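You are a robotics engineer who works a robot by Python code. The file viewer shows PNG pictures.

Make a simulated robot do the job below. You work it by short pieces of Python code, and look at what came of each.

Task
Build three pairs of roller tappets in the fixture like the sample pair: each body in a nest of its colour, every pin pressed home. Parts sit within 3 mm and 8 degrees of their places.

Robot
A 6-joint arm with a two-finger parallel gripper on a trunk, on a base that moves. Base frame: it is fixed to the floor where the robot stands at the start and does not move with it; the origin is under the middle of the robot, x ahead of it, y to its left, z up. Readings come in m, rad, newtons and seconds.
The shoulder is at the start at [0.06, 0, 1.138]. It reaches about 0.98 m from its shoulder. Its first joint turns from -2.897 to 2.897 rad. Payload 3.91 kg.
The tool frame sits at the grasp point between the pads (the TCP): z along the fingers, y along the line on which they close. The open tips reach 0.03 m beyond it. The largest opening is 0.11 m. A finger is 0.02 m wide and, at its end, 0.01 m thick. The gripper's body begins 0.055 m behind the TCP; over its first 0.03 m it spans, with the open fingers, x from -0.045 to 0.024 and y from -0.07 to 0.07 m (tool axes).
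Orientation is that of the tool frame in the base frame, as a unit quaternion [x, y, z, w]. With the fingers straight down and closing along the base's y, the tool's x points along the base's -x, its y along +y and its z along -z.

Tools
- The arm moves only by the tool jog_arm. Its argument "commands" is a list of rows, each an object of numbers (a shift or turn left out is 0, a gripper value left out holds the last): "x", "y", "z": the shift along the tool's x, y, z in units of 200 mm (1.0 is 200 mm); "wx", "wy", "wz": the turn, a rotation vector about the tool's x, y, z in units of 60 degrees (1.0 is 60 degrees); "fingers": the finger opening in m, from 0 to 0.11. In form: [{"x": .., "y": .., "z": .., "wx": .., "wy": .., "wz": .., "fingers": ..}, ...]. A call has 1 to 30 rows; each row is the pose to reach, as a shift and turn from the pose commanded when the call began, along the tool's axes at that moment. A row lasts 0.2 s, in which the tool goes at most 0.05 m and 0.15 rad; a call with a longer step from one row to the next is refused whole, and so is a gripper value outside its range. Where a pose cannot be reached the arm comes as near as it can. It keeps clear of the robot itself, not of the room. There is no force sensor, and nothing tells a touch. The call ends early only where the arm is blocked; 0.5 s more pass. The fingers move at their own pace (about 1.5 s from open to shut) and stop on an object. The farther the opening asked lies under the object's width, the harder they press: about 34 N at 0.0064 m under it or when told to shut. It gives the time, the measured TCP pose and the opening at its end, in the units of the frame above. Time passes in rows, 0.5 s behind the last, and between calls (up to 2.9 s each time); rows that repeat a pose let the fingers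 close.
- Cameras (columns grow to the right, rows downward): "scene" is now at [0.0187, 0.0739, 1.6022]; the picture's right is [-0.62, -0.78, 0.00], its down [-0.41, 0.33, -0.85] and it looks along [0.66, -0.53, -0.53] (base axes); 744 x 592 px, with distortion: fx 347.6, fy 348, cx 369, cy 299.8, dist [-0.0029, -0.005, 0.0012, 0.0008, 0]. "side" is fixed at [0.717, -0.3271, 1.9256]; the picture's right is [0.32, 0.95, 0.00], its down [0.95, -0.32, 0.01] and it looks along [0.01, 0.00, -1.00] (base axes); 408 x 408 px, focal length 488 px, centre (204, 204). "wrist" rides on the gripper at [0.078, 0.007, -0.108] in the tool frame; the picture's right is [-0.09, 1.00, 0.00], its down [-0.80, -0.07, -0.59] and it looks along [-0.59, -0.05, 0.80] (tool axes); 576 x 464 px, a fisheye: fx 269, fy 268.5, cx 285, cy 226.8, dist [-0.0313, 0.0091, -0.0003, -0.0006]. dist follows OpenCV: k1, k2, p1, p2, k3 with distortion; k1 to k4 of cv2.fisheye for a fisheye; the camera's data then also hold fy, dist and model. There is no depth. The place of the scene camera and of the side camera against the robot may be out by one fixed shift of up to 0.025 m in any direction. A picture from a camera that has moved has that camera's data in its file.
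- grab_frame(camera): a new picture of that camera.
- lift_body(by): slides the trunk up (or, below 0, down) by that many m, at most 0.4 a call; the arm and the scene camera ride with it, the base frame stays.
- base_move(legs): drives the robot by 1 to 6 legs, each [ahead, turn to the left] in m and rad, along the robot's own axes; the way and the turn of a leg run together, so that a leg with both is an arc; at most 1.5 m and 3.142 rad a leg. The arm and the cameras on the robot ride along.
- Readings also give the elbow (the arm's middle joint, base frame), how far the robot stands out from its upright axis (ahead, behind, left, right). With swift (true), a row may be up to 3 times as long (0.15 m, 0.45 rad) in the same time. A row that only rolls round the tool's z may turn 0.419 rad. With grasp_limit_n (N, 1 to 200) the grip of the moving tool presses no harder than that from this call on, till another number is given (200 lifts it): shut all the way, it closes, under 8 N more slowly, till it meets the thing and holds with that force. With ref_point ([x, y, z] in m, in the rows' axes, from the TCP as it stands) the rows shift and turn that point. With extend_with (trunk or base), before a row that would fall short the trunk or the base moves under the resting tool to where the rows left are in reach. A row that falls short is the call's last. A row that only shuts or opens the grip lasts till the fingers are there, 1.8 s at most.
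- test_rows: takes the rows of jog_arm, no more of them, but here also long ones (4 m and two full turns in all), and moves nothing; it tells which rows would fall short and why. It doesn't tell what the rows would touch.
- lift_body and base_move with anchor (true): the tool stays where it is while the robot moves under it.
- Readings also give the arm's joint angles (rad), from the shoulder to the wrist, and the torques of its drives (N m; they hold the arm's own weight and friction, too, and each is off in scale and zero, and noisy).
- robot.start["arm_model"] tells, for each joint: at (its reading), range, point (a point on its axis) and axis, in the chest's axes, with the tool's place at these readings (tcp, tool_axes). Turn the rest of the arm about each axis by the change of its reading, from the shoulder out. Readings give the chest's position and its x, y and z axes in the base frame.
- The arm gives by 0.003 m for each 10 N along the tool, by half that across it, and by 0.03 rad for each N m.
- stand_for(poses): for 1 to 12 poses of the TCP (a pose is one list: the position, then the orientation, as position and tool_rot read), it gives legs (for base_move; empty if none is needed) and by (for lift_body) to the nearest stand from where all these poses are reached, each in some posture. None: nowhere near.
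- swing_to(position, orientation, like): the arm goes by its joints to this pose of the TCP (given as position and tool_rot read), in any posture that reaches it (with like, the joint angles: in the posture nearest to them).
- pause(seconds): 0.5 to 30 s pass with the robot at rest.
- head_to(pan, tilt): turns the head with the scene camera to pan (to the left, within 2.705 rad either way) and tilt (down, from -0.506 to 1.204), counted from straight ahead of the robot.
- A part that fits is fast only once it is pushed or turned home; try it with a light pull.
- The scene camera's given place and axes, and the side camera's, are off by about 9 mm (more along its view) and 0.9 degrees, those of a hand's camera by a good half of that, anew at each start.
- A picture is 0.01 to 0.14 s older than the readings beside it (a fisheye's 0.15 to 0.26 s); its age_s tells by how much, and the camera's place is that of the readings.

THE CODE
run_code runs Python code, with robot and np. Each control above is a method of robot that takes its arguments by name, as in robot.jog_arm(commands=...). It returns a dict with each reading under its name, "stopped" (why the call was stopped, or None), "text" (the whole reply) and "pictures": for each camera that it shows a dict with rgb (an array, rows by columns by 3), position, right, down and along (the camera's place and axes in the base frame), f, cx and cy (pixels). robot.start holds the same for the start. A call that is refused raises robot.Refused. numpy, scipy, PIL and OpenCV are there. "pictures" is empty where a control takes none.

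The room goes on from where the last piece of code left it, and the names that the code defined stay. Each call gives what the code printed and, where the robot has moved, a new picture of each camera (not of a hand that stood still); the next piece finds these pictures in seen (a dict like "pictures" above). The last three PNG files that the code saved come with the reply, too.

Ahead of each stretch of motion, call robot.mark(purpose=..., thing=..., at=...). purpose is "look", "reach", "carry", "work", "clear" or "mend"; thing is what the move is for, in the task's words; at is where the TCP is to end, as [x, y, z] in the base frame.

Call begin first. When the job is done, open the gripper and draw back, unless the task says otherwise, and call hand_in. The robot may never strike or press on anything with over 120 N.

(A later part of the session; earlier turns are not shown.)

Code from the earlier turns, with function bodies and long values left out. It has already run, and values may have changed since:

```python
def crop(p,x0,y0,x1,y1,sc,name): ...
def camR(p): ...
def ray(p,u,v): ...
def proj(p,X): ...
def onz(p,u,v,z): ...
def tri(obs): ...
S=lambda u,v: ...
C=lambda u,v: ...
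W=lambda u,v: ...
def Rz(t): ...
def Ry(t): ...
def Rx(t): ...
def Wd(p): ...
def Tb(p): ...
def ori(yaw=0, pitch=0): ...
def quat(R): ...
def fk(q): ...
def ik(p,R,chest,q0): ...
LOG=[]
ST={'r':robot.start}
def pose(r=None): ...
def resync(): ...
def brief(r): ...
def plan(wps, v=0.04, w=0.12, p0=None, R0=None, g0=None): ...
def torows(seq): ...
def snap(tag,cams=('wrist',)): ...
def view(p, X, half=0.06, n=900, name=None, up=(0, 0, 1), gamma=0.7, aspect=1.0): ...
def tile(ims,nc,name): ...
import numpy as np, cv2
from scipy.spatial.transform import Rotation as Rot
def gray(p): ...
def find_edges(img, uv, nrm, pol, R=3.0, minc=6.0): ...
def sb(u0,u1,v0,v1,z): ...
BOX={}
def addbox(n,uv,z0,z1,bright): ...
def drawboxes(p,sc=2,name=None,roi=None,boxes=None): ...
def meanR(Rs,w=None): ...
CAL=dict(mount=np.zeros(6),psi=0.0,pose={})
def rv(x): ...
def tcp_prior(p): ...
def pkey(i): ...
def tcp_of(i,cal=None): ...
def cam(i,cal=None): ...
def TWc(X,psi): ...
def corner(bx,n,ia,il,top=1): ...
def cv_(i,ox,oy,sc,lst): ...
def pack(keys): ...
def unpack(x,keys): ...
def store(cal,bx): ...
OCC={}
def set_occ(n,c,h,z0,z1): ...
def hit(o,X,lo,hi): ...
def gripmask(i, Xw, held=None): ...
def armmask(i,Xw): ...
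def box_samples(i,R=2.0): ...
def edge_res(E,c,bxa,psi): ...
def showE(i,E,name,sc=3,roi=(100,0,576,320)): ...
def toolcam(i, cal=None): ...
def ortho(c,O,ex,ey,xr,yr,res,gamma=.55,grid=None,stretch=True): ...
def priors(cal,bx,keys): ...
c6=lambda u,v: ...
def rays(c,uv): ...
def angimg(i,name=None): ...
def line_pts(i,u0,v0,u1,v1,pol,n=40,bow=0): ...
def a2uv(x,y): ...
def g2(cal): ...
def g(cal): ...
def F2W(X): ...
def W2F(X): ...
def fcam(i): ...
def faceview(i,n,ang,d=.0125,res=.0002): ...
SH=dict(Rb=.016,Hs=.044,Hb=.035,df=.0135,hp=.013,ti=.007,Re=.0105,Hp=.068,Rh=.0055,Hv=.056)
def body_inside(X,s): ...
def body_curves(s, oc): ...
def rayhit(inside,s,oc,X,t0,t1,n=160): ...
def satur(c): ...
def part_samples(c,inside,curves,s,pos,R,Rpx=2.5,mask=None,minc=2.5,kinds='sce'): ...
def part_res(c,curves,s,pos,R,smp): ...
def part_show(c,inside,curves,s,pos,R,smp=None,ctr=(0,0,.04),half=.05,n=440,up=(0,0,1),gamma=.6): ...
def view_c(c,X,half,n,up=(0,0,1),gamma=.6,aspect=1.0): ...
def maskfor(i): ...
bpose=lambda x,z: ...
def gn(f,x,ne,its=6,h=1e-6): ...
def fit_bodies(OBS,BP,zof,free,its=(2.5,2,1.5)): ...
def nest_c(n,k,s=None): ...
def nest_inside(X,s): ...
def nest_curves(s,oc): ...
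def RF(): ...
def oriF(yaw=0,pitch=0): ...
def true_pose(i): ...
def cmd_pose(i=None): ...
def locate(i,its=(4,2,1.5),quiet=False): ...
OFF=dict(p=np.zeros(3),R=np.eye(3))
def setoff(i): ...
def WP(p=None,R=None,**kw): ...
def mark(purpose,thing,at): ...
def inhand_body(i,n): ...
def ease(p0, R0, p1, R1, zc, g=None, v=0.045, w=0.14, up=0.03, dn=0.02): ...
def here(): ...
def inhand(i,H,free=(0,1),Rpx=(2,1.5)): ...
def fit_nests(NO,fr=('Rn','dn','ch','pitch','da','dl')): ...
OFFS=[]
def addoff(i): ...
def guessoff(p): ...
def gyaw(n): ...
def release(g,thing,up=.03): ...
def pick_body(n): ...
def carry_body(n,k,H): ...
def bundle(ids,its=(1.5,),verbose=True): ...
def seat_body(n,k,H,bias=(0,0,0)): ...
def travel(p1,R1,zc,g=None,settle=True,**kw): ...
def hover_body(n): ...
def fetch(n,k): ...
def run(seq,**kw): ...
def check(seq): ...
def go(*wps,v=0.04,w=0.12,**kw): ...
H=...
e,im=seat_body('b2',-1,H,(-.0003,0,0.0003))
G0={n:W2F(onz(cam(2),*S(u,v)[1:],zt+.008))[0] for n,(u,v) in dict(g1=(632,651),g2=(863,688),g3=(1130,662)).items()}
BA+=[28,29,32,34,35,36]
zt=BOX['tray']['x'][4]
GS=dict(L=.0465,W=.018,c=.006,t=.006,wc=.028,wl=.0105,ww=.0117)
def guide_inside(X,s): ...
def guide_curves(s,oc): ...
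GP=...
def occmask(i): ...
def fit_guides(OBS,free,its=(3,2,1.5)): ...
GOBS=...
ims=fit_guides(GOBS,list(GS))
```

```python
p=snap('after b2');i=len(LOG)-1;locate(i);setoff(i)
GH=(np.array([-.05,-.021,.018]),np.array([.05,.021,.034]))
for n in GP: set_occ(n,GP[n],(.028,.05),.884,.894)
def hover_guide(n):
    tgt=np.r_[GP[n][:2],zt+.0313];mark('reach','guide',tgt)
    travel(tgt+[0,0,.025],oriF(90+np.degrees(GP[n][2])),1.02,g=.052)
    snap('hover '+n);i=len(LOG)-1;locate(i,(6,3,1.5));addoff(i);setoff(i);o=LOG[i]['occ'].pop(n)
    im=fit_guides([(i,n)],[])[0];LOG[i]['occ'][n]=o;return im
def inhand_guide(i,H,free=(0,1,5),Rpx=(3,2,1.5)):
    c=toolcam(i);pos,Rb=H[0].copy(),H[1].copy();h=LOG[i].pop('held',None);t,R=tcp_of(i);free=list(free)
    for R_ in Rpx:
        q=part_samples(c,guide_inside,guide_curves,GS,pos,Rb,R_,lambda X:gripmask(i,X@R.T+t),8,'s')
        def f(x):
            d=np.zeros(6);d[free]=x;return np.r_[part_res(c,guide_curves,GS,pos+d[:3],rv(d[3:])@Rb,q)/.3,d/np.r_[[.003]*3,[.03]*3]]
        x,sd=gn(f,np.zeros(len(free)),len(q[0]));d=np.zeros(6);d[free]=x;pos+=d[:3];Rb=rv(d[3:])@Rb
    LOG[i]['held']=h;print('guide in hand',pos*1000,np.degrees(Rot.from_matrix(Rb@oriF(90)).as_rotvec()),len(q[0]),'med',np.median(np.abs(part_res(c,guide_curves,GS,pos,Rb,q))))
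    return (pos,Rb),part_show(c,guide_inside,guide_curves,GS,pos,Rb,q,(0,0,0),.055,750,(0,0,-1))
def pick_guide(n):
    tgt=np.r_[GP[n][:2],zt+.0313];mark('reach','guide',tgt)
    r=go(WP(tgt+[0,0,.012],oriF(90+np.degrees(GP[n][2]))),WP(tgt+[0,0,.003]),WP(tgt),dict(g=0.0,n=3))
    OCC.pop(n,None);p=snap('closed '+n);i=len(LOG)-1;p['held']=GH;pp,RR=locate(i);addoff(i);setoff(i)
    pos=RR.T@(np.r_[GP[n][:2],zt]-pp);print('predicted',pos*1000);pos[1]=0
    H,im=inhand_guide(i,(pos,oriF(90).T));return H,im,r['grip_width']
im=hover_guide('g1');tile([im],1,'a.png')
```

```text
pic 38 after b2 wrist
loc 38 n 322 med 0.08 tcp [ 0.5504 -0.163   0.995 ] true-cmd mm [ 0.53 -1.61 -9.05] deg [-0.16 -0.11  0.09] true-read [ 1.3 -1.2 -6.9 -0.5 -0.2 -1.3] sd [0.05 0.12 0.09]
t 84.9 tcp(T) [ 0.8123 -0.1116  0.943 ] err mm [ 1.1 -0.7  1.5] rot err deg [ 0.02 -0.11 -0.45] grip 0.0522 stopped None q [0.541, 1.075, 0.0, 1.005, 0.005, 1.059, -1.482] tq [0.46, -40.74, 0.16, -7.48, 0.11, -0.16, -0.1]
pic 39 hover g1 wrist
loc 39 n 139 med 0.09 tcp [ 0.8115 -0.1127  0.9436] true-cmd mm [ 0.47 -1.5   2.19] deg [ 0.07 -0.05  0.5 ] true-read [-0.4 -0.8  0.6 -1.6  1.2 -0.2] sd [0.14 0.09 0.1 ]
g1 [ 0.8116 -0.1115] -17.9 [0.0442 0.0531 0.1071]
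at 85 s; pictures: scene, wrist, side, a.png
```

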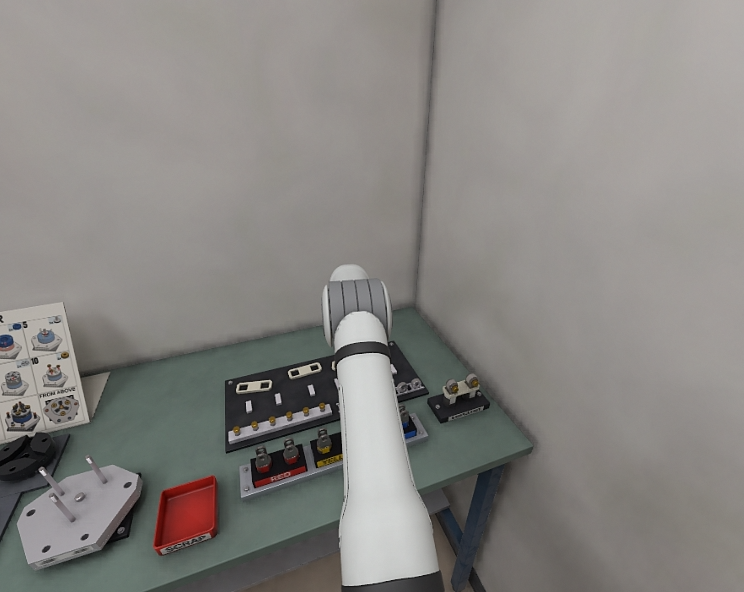

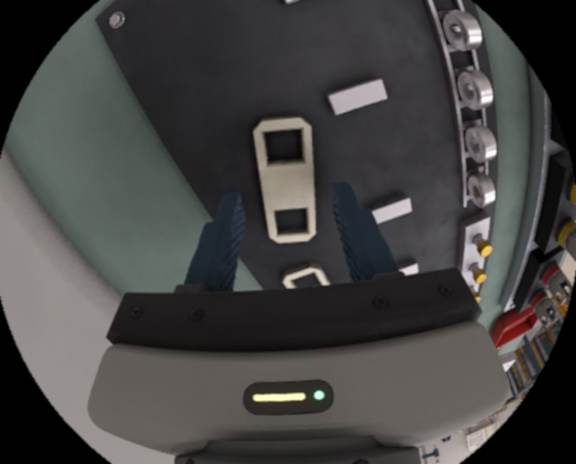

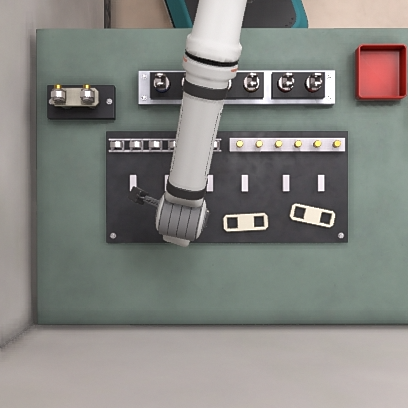

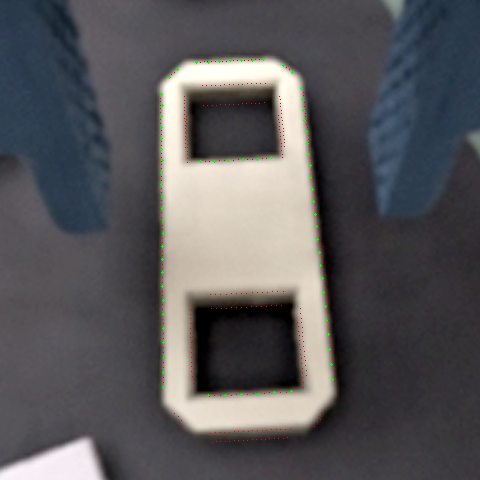

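```python
def travel(p1,R1,zc,g=None,settle=2,**kw):
    o=guessoff(np.array(p1));pc,Rc=cmd_pose();OFF['p'],OFF['R']=o;p1=np.array(p1,float)
    wps=ease(pc+OFF['p'],OFF['R']@Rc,p1+[0,0,.0012],R1,zc,g,**kw)+[WP(p1,R1,n=settle)]
    return go(*wps)
NP={(n,k):np.r_[nest_c(n,k)[:2],np.pi] for n in('blue','yellow','red') for k in(-1,1)}
def pair_c(col): return (nest_c(col,-1)+nest_c(col,1))/2
def carry_guide(col,H):
    Rn=H[1].T;seat=pair_c(col)+[0,0,.041]-Rn@H[0];mark('carry','guide',seat)
    travel(seat+[0,0,.034+.006],Rn,1.04)
    p=snap('guide over '+col);i=len(LOG)-1;p['held']=GH;pp,RR=locate(i,(6,3,1.5));addoff(i);setoff(i)
    H,im=inhand_guide(i,H);print('guide - pair',(pp+RR@H[0]-pair_c(col))*1000,np.degrees(Rot.from_matrix(RR@H[1]).as_rotvec()))
    c=fcam(i);ims=[im]
    ims.append(part_show(c,body_inside,body_curves,SH,nest_c(col,-1),Rz(np.pi),None,(0,0,.06),.035,750))
    return H,ims
H,im,gw=pick_guide('g1')
if abs(gw-.0335)<.002:
    H,ims=carry_guide('blue',H);tile(ims,2,'a.png')
else: tile([im],1,'a.png')
```

```text
t 86.8 tcp(T) [ 0.8104 -0.1087  0.9171] err mm [-0.9  1.1  3.2] rot err deg [ 0.08 -0.18 -0.16] grip 0.0331 stopped None q [0.536, 1.114, 0.0, 1.0, 0.0, 1.03, -1.466] tq [-0.09, -33.7, 0.03, -6.03, 0.11, -0.86, -0.06]
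pic 40 closed g1 wrist
loc 40 n 135 med 0.07 tcp [ 0.8109 -0.109   0.9179] true-cmd mm [-0.27  1.02  3.96] deg [ 0.07 -0.14  0.22] true-read [-0.4 -0.1  0.2 -0.8 -0.6  0.6] sd [0.11 0.11 0.08]
predicted [ 2.1825 -1.4433 33.0649]
guide in hand [ 2.1155  0.1255 33.0649] [ 0.      0.     -0.1116] 42 med 0.13400581259851874
t 89.5 tcp(T) [ 0.5499 -0.1319  1.0095] err mm [-0.4 -1.4 -0.8] rot err deg [ 0.29  0.24 -0.24] grip 0.0331 stopped None q [0.698, 0.449, 0.0, 2.032, -0.009, 0.656, -1.934] tq [-0.47, -25.08, 0.13, -6.33, 0.08, -0.11, -0.01]
pic 41 guide over blue wrist
loc 41 n 230 med 0.06 tcp [ 0.5486 -0.132   1.0081] true-cmd mm [-1.57 -1.7  -2.15] deg [-0.24 -0.15  0.14] true-read [-1.3 -0.5 -0.5  1.2  0.6 -0.8] sd [0.09 0.15 0.12]
guide in hand [ 2.1466  0.5084 33.0649] [ 0.      0.     -0.2572] 40 med 0.12959556880129003
guide - pair [-2.3431 -0.6216 79.9503] [-0.3599 -0.161   0.0049]
at 90 s; pictures: scene, wrist, side, a.png
```

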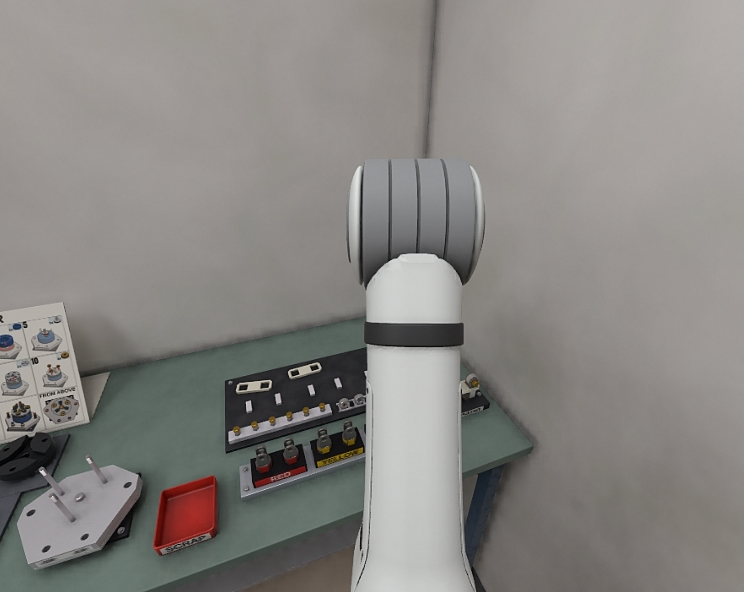

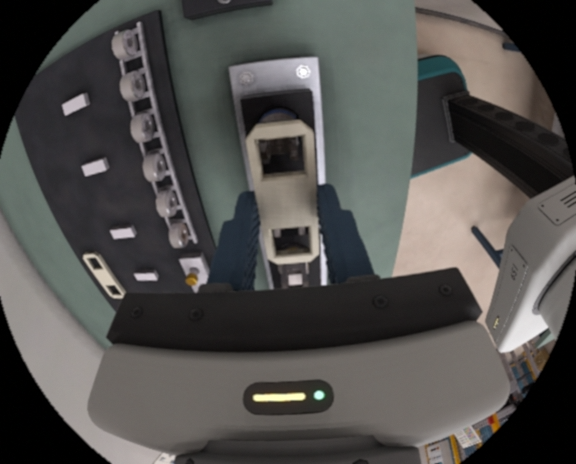

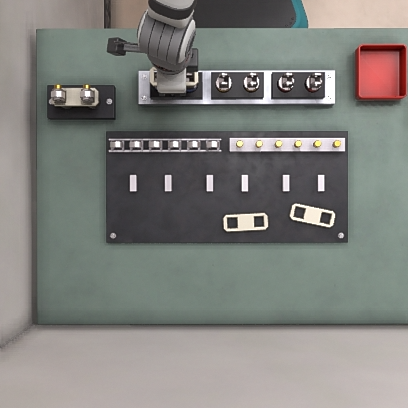

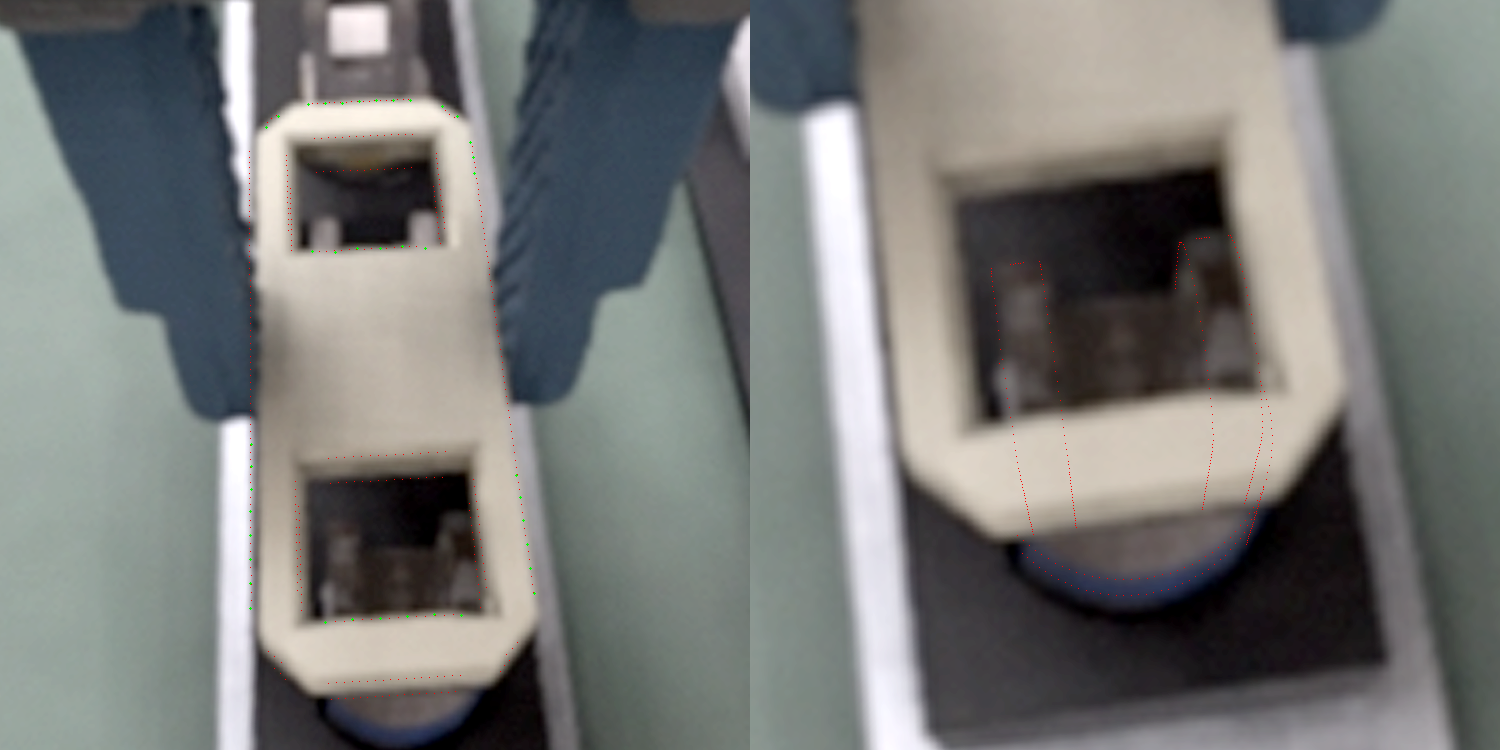

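```python
TIP=.033
H,im=inhand_guide(40,H)
def guide_to(col,H,h,n=2,da=0.0003):
    Rn=H[1].T;Rn=oriF(90+np.degrees(np.arctan2((Rn@oriF(90).T)[1,0],(Rn@oriF(90).T)[0,0])));return WP(pair_c(col)+[da,0,h]-Rn@H[0],Rn,n=n)
def guide_look(col,H,tag):
    p=snap(tag);i=len(LOG)-1;p['held']=GH;pp,RR=locate(i);setoff(i);e=(pp+RR@H[0]-pair_c(col))*1000
    print('guide - pair',e,np.degrees(Rot.from_matrix(RR@H[1]).as_rotvec()))
    c=fcam(i);return e,[part_show(c,guide_inside,guide_curves,GS,pp+RR@H[0],RR@H[1],None,(0,0,0),.055,750),part_show(c,body_inside,body_curves,SH,nest_c(col,-1),Rz(np.pi),None,(0,0,.06),.035,750)]
r=go(guide_to('blue',H,.0772,1),guide_to('blue',H,.0768,2))
e,ims=guide_look('blue',H,'guide near blue');tile(ims,2,'a.png')
```

```text
guide in hand [ 2.1154  0.1256 33.0649] [ 0.      0.     -0.1117] 42 med 0.1339906299199568
t 90.2 tcp(T) [ 0.5516 -0.13    1.0052] err mm [-1.1  0.  -1.9] rot err deg [ 0.09 -0.08 -0.01] grip 0.0331 stopped None q [0.696, 0.463, 0.0, 2.018, 0.005, 0.665, -1.944] tq [-0.01, -25.96, 0.0, -5.95, 0.16, -0.17, -0.09]
pic 42 guide near blue wrist
loc 42 n 242 med 0.05 tcp [ 0.5528 -0.1306  1.0046] true-cmd mm [ 0.3  -0.66 -2.55] deg [0.02 0.02 0.02] true-read [ 0.7 -1.3 -0.5 -0.4  1.8  0.1] sd [0.08 0.14 0.11]
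guide - pair [ 2.0682  1.1922 76.388 ] [ 0.2674  0.1681 -0.1189]
at 90 s; pictures: scene, wrist, side, a.png
```

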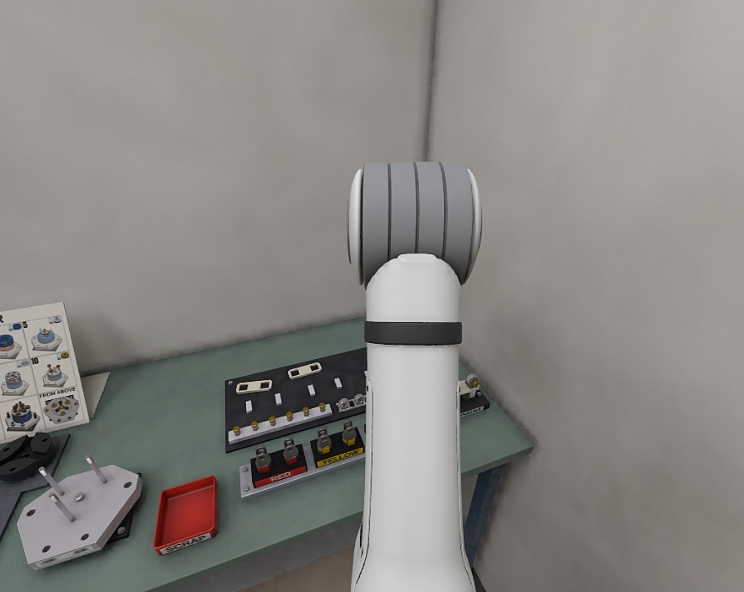

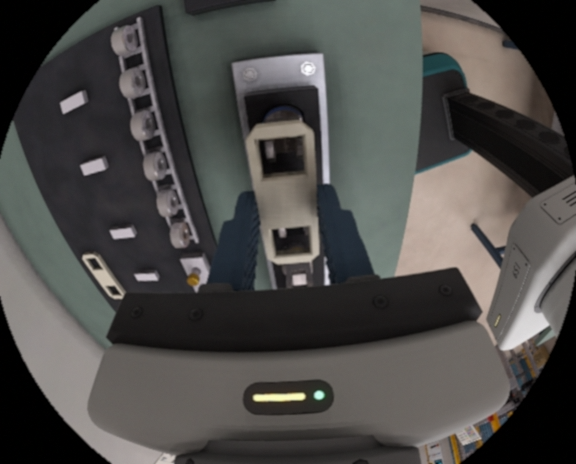

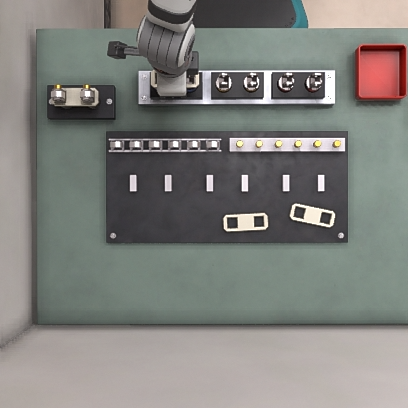

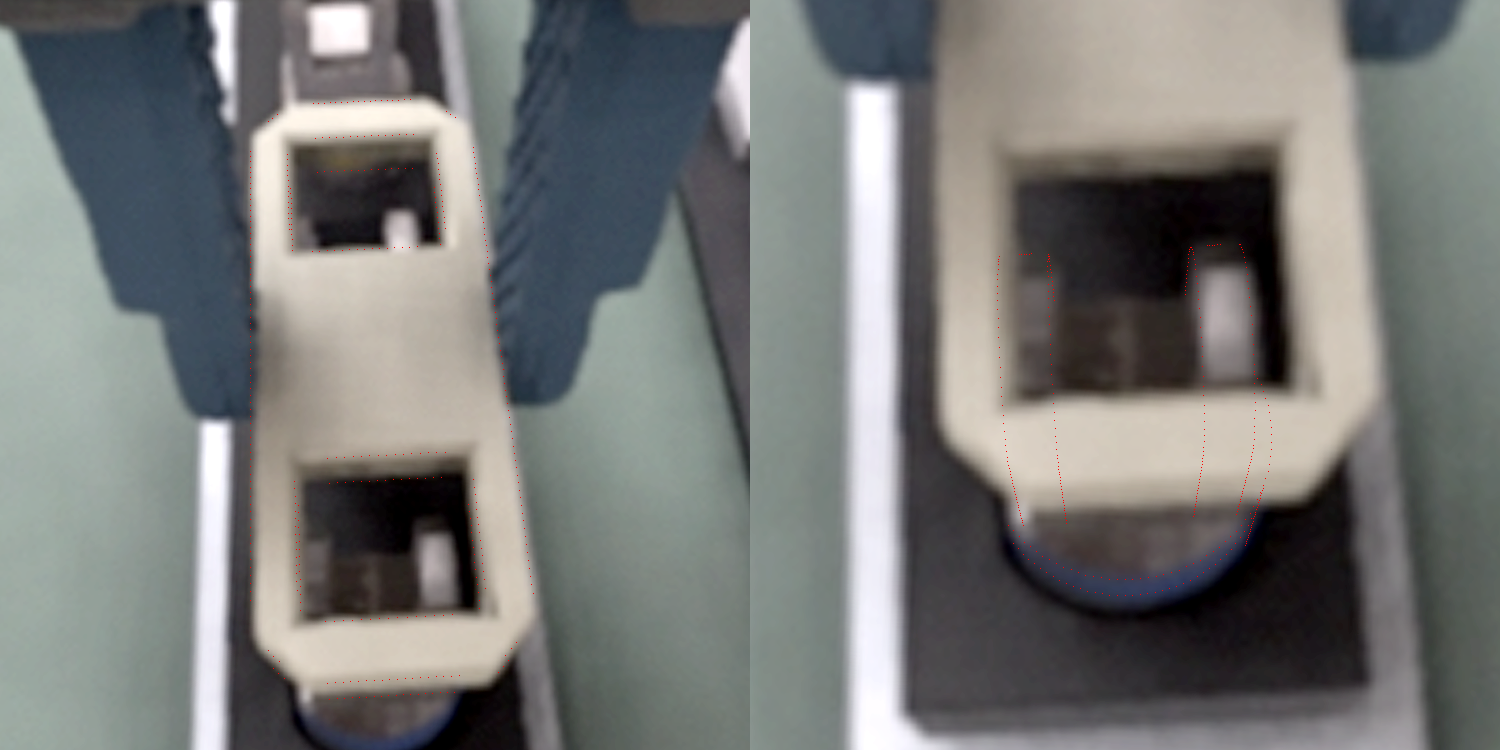

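```python
prev=None
for i,p in enumerate(LOG):
    if p['cam']!='wrist' or not p.get('q') or i in(10,30): continue
    qc,e,m=ik(p['cmd'][0],p['cmd'][1],np.array([.0622,-.0005,1.1392]),p['q']);q=np.array(p['q'])
    idx=[0,1,3,4,5,6]
    d=(qc-prev)[idx] if prev is not None else np.zeros(6);prev=qc
    print('%2d %-16s'%(i,p['tag']),'dq',' '.join('%6.0f'%x for x in d*1000),'| err',' '.join('%5.1f'%x for x in (q-qc)[idx]*1000),'| true-read',np.round(CAL['pose'].get(i,np.zeros(6))*1000,1))
```

```text
3 sample           dq      0      0      0      0      0      0 | err   0.5  -3.6   6.6  -0.1   1.4  -0.0 | true-read [ 0.   1.   0.7  1.2 -3.1  2.9]
 6 hover r1         dq   -288    215   -433     -0    218   -672 | err   0.2   1.3  -7.0  -5.0   8.1  -2.7 | true-read [ -0.3  -0.6  -0.9   1.    5.1 -11.1]
 8 grasp r1         dq    -11    124     10     -0   -137     53 | err  -1.1  -0.3  -0.8  -4.9  -2.2   0.7 | true-read [ 0.2 -0.7  0.2  0.1 -0.   0.2]
 9 closed r1        dq      0      0      0      0     -0      0 | err  -1.1  -2.3  -0.8  -4.9  -0.2   0.7 | true-read [-0.2 -0.6 -0.7  0.1 -0.2 -0. ]
11 closed r1 c      dq      3     -8     -3      0     11     -3 | err  -1.0   0.2  -3.4  -4.9   2.9  -0.4 | true-read [ 0.1 -1.  -0.2 -0.1 -2.  -1.8]
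12 r1 over nest     dq   -507   -499    812      1   -309   2995 | err  -4.9  -3.9   8.0   2.0  -4.5  -0.2 | true-read [ 0.8 -0.2  1.6  1.2 -2.   0.4]
13 r1 at mouth      dq     20     19     -5     -3    -18    -18 | err  -0.8  -5.0   7.1   0.4  -5.4  -1.3 | true-read [ 0.3 -0.6 -0.7  5.6  4.3  1.5]
14 r1 seated        dq     -4     52     12     -6    -68     10 | err  -3.6  -2.1  -1.1  -1.4   6.6   4.5 | true-read [ 0.7 -1.5 -0.4  6.9  1.5  0.2]
15 hover r2         dq    460    674  -1425     11    757  -2285 | err   1.8  -5.2   7.8   0.7  -5.6  -0.4 | true-read [ 0.1  0.8  1.5  1.6  2.6 -0.3]
16 closed r2        dq      3     54    -13     -1    -38     17 | err   0.2  -5.0   6.2   1.8   1.9  -1.1 | true-read [ 0.1 -0.1  0.3 -2.   2.2 -0.9]
17 r2 at mouth      dq   -590   -772   1394     -6   -629   2393 | err  -2.7  -3.1   6.0   0.3  -4.1   0.0 | true-read [-0.2  0.5 -0.3  0.9 -0.4 -0.4]
18 r2 seated        dq     -1     60     11      2    -68      1 | err   3.5  -3.7   4.3   7.9  -1.7 -13.0 | true-read [ 0.8 -1.4  1.4 -1.3 -0.4  1.3]
19 hover y2         dq     75    317   -705      1    387   -591 | err  -1.9   2.7  -4.5   0.3   1.9   2.2 | true-read [ 1.2  0.5 -1.  -2.  -0.5  2.6]
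20 closed y2        dq      5     42     22      9    -62     38 | err   4.7  -1.8  -2.6   5.1   3.4  -9.8 | true-read [-0.1  0.6 -0.2 -1.5 -2.2  0.2]
21 y2 at mouth      dq    209   -444    704    -10   -264    262 | err   1.3  -4.8   2.1   5.3   2.6  -4.5 | true-read [ 0.6 -0.1  1.2  2.4 -1.3 -1. ]
22 y2 at mouth 2    dq     -0     -0      0     -0     -0      0 | err   1.3  -4.8   0.1   5.3   4.6  -6.5 | true-read [-0.  -0.1 -0.5  2.2 -1.  -0. ]
23 y2 seated        dq     -2     67     16     -4    -76      7 | err   1.8  -6.3   4.1   2.1  -1.0  -4.8 | true-read [ 0.6 -0.3  0.  -1.1 -0.4  0.1]
24 hover y1         dq    -65    384   -842      9    458  -1413 | err   4.4  -6.5   8.3   3.6  -2.0  -3.7 | true-read [-0.   0.3  0.2  0.1 -1.8  1. ]
25 closed y1        dq     -3     58     -6     -5    -44    -47 | err   0.6  -7.0   3.2   1.4   5.5   0.4 | true-read [ 0.2  0.5 -0.6 -0.2 -0.3 -1. ]
26 y1 at mouth      dq    190   -496    816     -2   -328  -1805 | err   3.0  -6.5   4.2   3.6   4.8  -5.0 | true-read [-0.8  0.   1.   1.9  0.2  1. ]
27 y1 seated        dq     -3     72     11     -2    -86      4 | err   2.2 -12.9   5.5   0.3   2.7  -1.1 | true-read [-0.5 -1.1 -0.2  4.6 -0.8  1.6]
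28 hover b1         dq     32    274   -640      8    369   -154 | err   0.4  -3.5  -5.6  -0.3  12.8  -4.4 | true-read [-0.7 -1.3 -0.7 -0.3  3.   0.7]
29 closed b1        dq      1     51     18      2    -75     31 | err  -0.4  -2.7  -0.8  -4.3   8.0   3.3 | true-read [-0.6 -0.1 -0.9 -0.4  1.1  1.4]
31 mid              dq     24   -261    182    -20     84   1647 | err   3.6   1.9  -4.9   3.8   4.4 -12.2 | true-read [ 0.5  0.4  1.5  4.8 -3.9 12.3]
32 b1 at mouth      dq     89    -97    376     14   -282   1469 | err   5.3   1.1  -5.7   4.2   7.0 -16.8 | true-read [ 0.4 -0.6  0.  -0.6 -0.9  0.1]
33 b1 seated        dq     -0     54     19     -1    -70      7 | err   6.3  -0.5  -5.3  12.5   4.5 -20.7 | true-read [ 1.2  0.2 -0.1 -2.3  0.2  1.2]
34 hover b2         dq   -233    254   -597      6    343   -507 | err   4.7   2.3  -6.3   2.7   3.3 -10.6 | true-read [-1.1  0.5  1.9 -7.6  2.1 -1.6]
35 closed b2        dq      1     53     11      7    -58     35 | err   1.7  -3.6   2.2   0.1   0.3  -8.9 | true-read [-0.9  0.2 -0.1  0.4 -0.5  0.1]
36 b2 at mouth      dq    348   -333    506    -10   -180  -2789 | err   4.6   1.1  -3.0   1.3   2.3  -5.7 | true-read [-0.1  0.5 -0.6 -1.4  0.1 -1.7]
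37 b2 seated        dq     -1     59     11      3    -67     -7 | err   3.8   1.2  -4.8  -2.8   1.8  -3.3 | true-read [-0.1 -0.8  0.7 -0.6  0.3  0.6]
38 after b2         dq      0    -57    -11      0     68     -0 | err   1.8   0.1   2.5  -2.8  -7.3  -3.2 | true-read [ 1.3 -1.2 -6.9 -0.5 -0.2 -1.3]
39 hover g1         dq   -219    594   -982      2    386    535 | err   3.3  -2.2  -3.0   3.2   4.4 -13.1 | true-read [-0.4 -0.8  0.6 -1.6  1.2 -0.2]
40 closed g1        dq     -2     40     -3     -3    -35      8 | err   0.7  -3.5  -4.7   1.6  10.0  -5.3 | true-read [-0.4 -0.1  0.2 -0.8 -0.6  0.6]
41 guide over blue  dq    160   -668   1022     -1   -356   -473 | err   2.3  -0.8   5.2  -6.1  -8.0  -0.5 | true-read [-1.3 -0.5 -0.5  1.2  0.6 -0.8]
42 guide near blue  dq     -0     11     -8      8      2     -8 | err   0.8   1.9  -0.6   0.0  -0.8  -2.3 | true-read [ 0.7 -1.3 -0.5 -0.4  1.8  0.1]
at 90 s; pictures: none, as the robot has not moved
```

```python
def nudge(d,n=2,g=None,**kw):
    pc,Rc=cmd_pose();w=dict(p=Tb(F2W(pc+np.array(d,float))[0]),n=1)
    if g is not None: w['g']=g
    return go(w,dict(n=n-1),**kw) if n>1 else go(w,**kw)
r=nudge([-.0014,-.001,-.0004])
e,ims=guide_look('blue',H,'guide near blue 2');tile(ims,2,'a.png')
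```

```text
t 90.7 tcp(T) [ 0.551  -0.1322  1.0048] err mm [-0.3 -1.2 -1.9] rot err deg [ 0.09 -0.08 -0.01] grip 0.0331 stopped None q [0.7, 0.461, 0.0, 2.021, 0.007, 0.661, -1.948] tq [0.34, -26.21, 0.05, -5.89, 0.1, -0.12, -0.09]
pic 43 guide near blue 2 wrist
loc 43 n 242 med 0.07 tcp [ 0.5524 -0.1307  1.0049] true-cmd mm [ 1.28  0.22 -1.8 ] deg [ 0.01 -0.06  0.  ] true-read [ 1.9  0.   0.3 -0.3  0.5  0. ] sd [0.08 0.14 0.11]
guide - pair [ 1.6984  1.0628 76.7401] [ 0.2568  0.0846 -0.133 ]
at 91 s; pictures: scene, wrist, side, a.png
```

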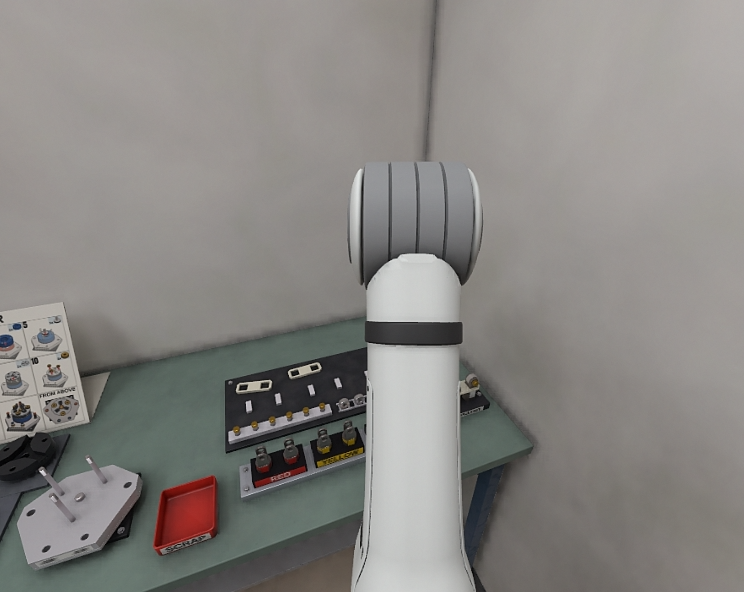

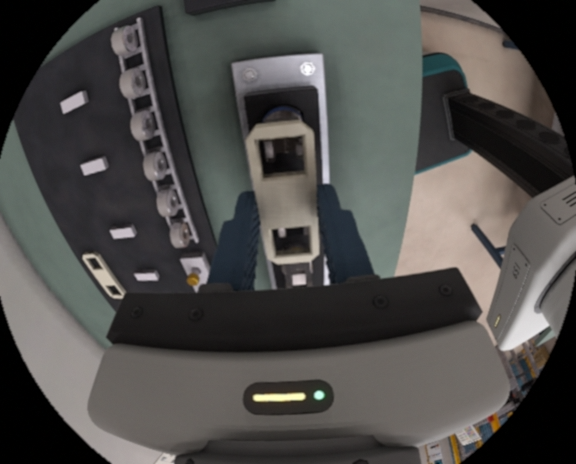

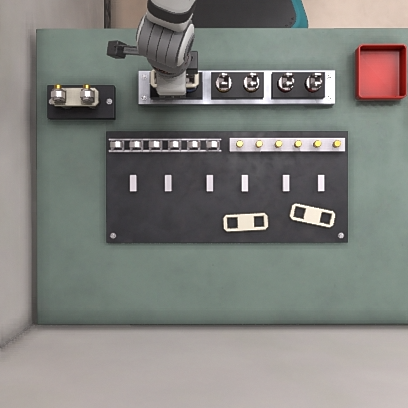

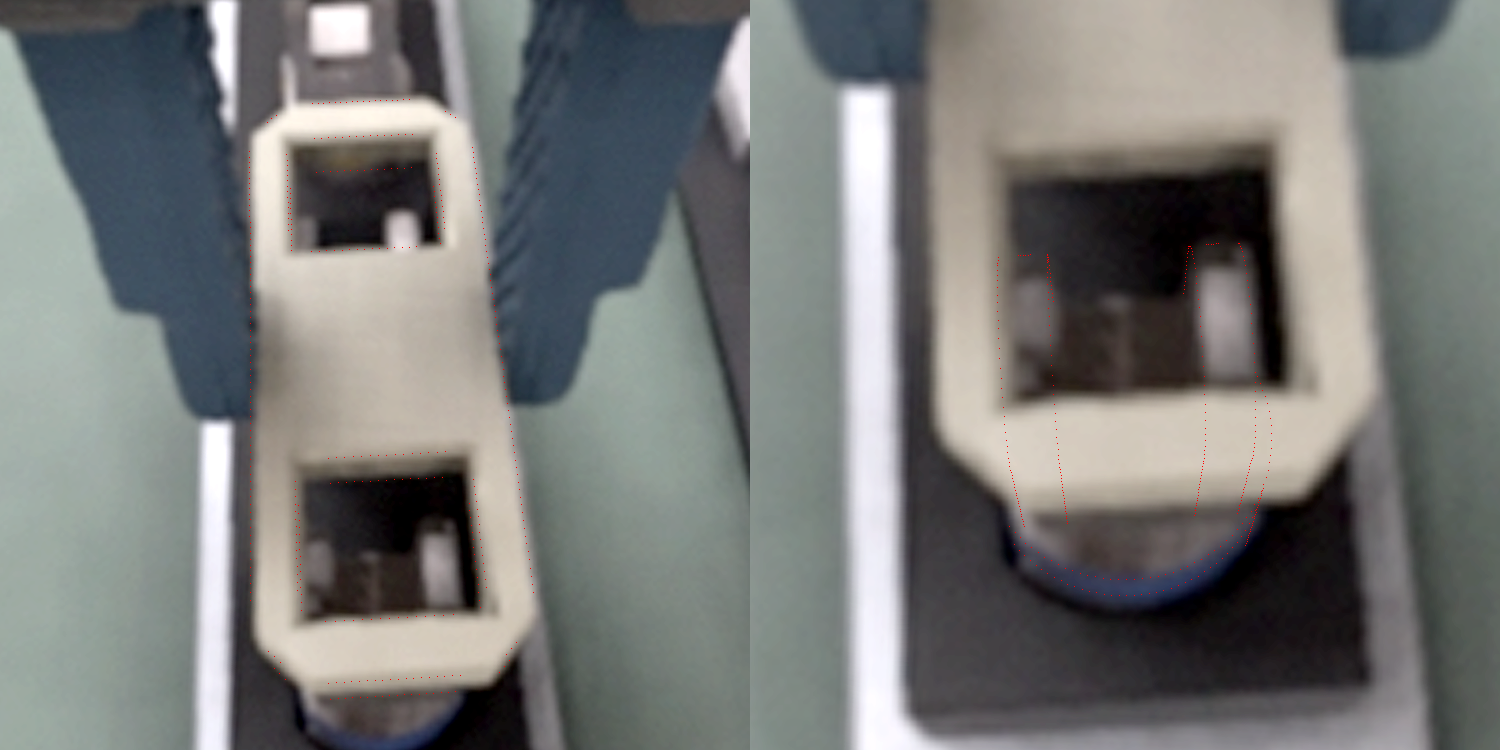

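```python
print(LOG[43]['age_s'],seen['wrist']['age_s'])
e,ims=guide_look('blue',H,'again, no wait')
r=robot.pause(seconds=0.5);ST['r']=r;brief(r)
e,ims=guide_look('blue',H,'after wait');tile(ims,2,'a.png')
```

```text
0.219 0.219
pic 44 again, no wait wrist
loc 44 n 242 med 0.07 tcp [ 0.5524 -0.1307  1.005 ] true-cmd mm [ 1.28  0.22 -1.79] deg [ 0.01 -0.06  0.  ] true-read [ 1.9  0.   0.3 -0.3  0.5  0.1] sd [0.08 0.14 0.11]
guide - pair [ 1.7003  1.0661 76.7453] [ 0.2562  0.086  -0.1327]
t 91.2 tcp(T) [ 0.5509 -0.1324  1.0049] err mm [-0.5 -1.3 -1.8] rot err deg [ 0.09 -0.08 -0.01] grip 0.0331 stopped None q [0.7, 0.461, 0.0, 2.021, 0.005, 0.663, -1.948] tq [-0.17, -25.38, 0.13, -6.23, 0.12, -0.03, -0.02]
pic 45 after wait wrist
loc 45 n 243 med 0.07 tcp [ 0.5512 -0.1314  1.0047] true-cmd mm [ 0.05 -0.52 -2.08] deg [ 0.03 -0.07  0.02] true-read [ 0.7 -0.2 -0.  -0.1  0.3  0.4] sd [0.08 0.14 0.11]
guide - pair [ 0.4717  0.3308 76.451 ] [ 0.2701  0.0811 -0.1157]
at 91 s; pictures: scene, wrist, side, a.png
```

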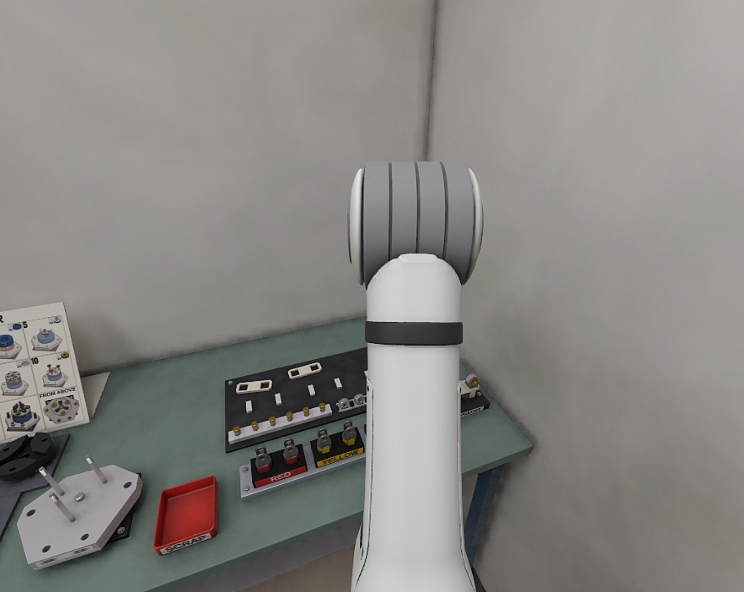

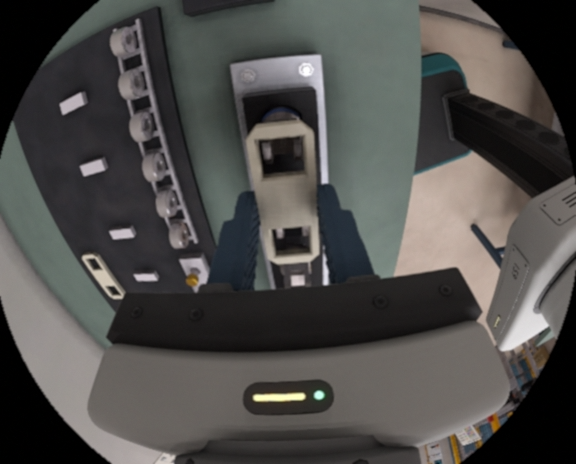

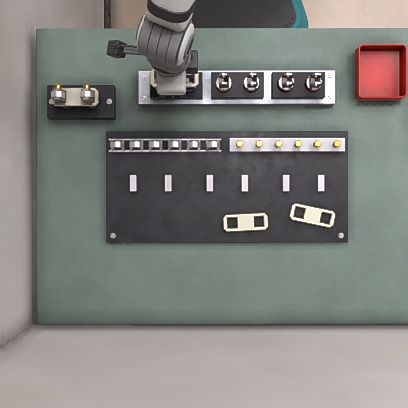

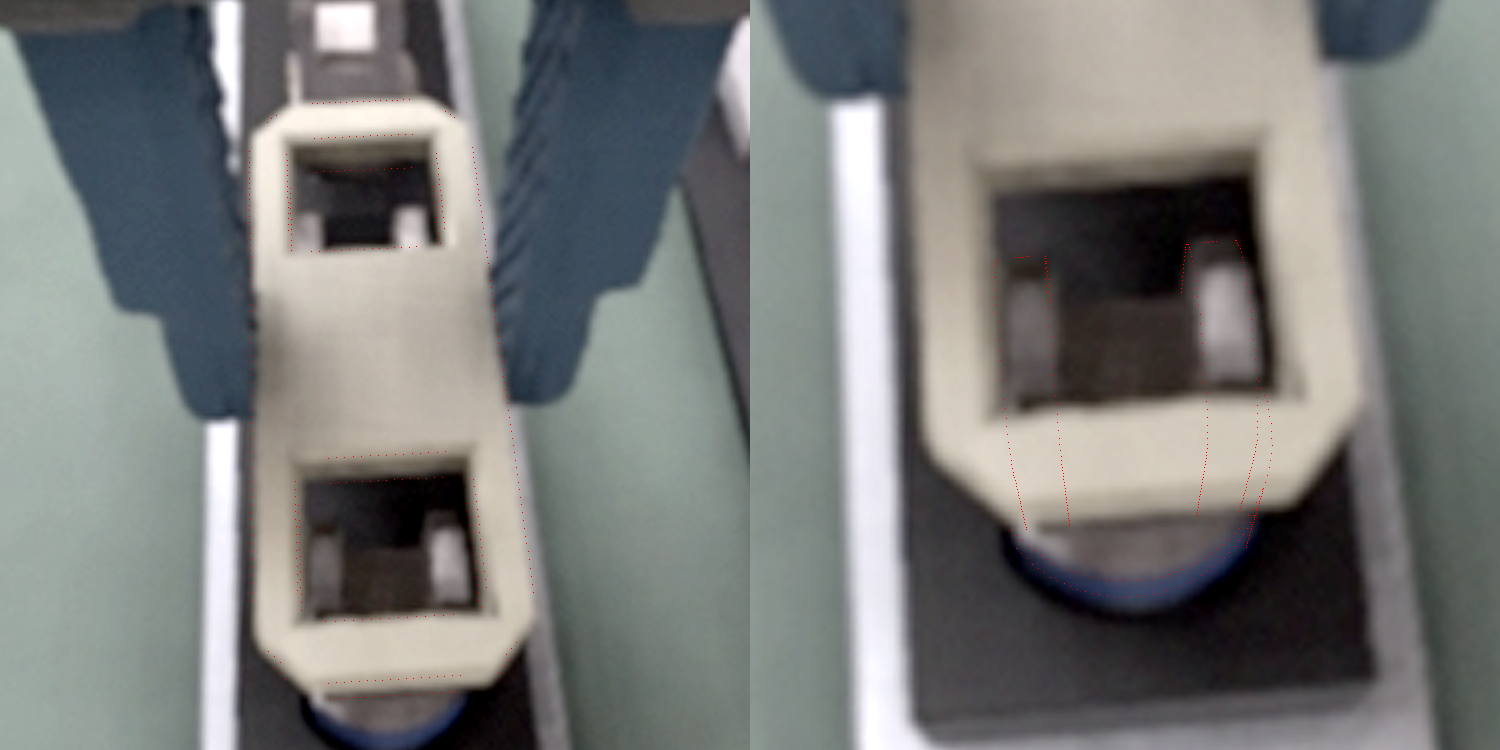

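```python
def wait(t=0.5):
    ST['r']=robot.pause(seconds=t);return ST['r']
def down(dz,v=.005,tail=None):
    pc,Rc=cmd_pose();return go(dict(p=Tb(F2W(pc+[0,0,-dz])[0]),v=v))
def guide_look(col,H,tag):
    wait();p=snap(tag);i=len(LOG)-1;p['held']=GH;pp,RR=locate(i);setoff(i);e=(pp+RR@H[0]-pair_c(col))*1000
    print('guide - pair',e,np.degrees(Rot.from_matrix(RR@H[1]).as_rotvec()),ST['r']['joint torques'])
    c=fcam(i);return e,[part_show(c,guide_inside,guide_curves,GS,pp+RR@H[0],RR@H[1],None,(0,0,0),.055,750),part_show(c,body_inside,body_curves,SH,nest_c(col,-1),Rz(np.pi),None,(0,0,.06),.035,750)]
r=down(.009,.003)
e,ims=guide_look('blue',H,'guide entering');tile(ims,2,'a.png')
```

```text
t 92.3 tcp(T) [ 0.5528 -0.1325  0.997 ] err mm [ 1.5 -1.4 -0.7] rot err deg [-0.07 -0.05 -0.01] grip 0.0331 stopped None q [0.7, 0.478, 0.0, 2.021, 0.005, 0.648, -1.948] tq [-0.9, -25.81, 0.09, -6.35, 0.14, -0.53, -0.05]
pic 46 guide entering wrist
loc 46 n 241 med 0.06 tcp [ 0.5517 -0.1317  0.9964] true-cmd mm [ 0.53 -0.78 -1.35] deg [0.03 0.01 0.03] true-read [-0.5 -0.1 -0.7 -0.6 -0.6  1. ] sd [0.08 0.13 0.11]
guide - pair [ 0.9063  0.0763 68.1863] [ 0.2751  0.1536 -0.1028] [-0.26, -26.22, 0.01, -6.56, 0.23, -0.37, -0.11]
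at 93 s; pictures: scene, wrist, side, a.png
```

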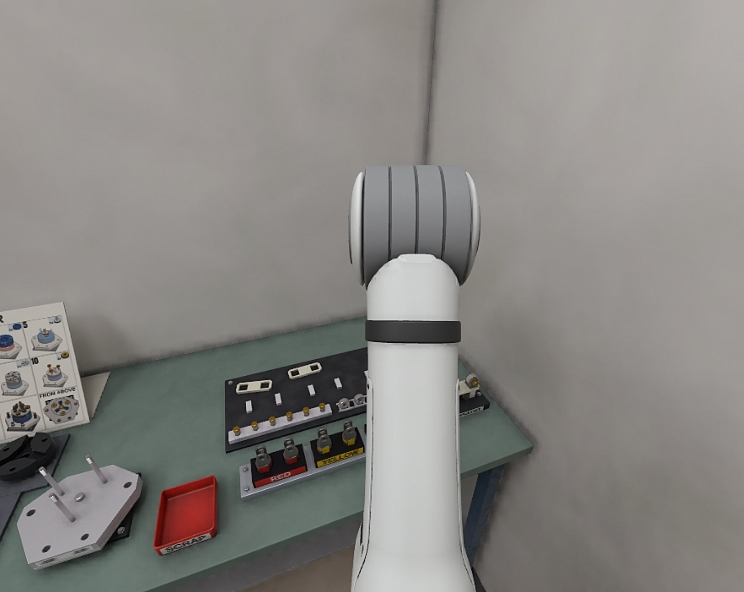

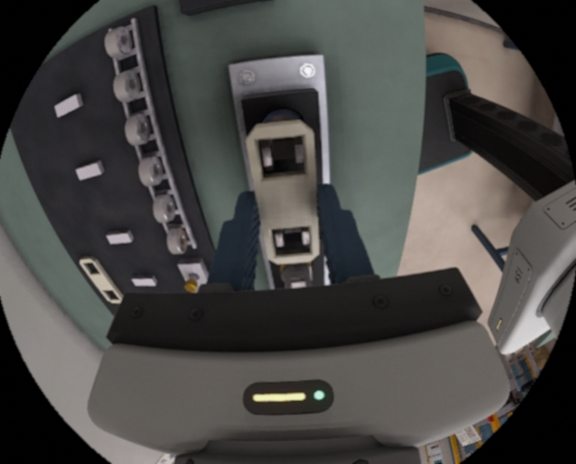

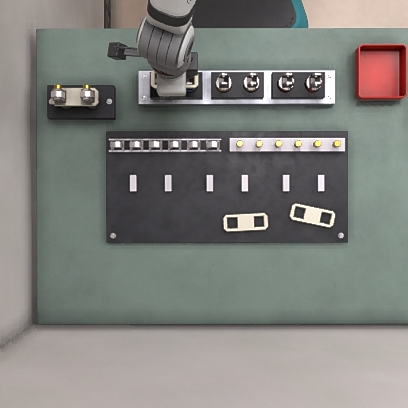

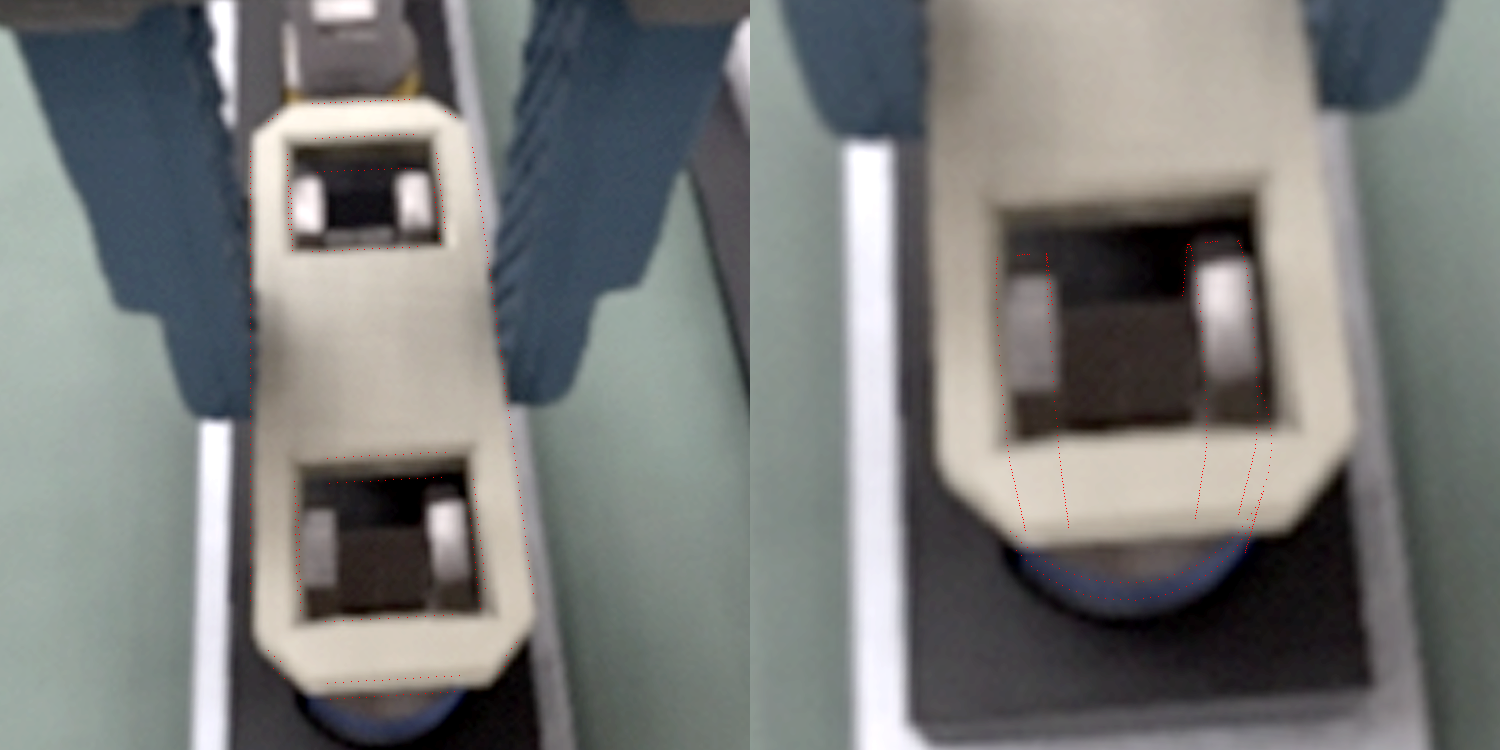

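```python
def guide_down(col,H,e,h=.0405):
    pc,Rc=cmd_pose();t=pc+[.0003-e[0]/1000,-e[1]/1000,h-e[2]/1000]
    go(dict(p=Tb(F2W(t+[0,0,.003])[0]),v=.008),dict(p=Tb(F2W(t)[0])))
    return guide_look(col,H,'guide seated')
e,ims=guide_down('blue',H,e);tile(ims,2,'a.png')
H2,im=inhand_guide(len(LOG)-1,H,free=(0,1,2,4,5))
```

```text
t 94.2 tcp(T) [ 0.5504 -0.1308  0.9699] err mm [-0.3  0.3 -0.2] rot err deg [ 0.09 -0.08 -0.01] grip 0.0331 stopped None q [0.7, 0.531, 0.0, 2.037, 0.007, 0.578, -1.95] tq [0.34, -26.11, 0.15, -5.94, 0.2, -0.01, -0.09]
pic 47 guide seated wrist
loc 47 n 250 med 0.08 tcp [ 0.5509 -0.1316  0.9684] true-cmd mm [ 0.36 -0.59 -1.66] deg [ 0.05 -0.01  0.05] true-read [-0.1 -1.2 -1.2  0.1  1.4 -0.2] sd [0.05 0.1  0.09]
guide - pair [ 0.1457  0.1973 40.1859] [ 0.2899  0.1403 -0.0826] [-0.31, -26.99, 0.08, -5.65, 0.13, -0.03, -0.05]
guide in hand [ 1.9306 -0.0638 34.1596] [ 0.0021 -1.6739 -0.4816] 42 med 0.15771459541056204
at 95 s; pictures: scene, wrist, side, a.png
```

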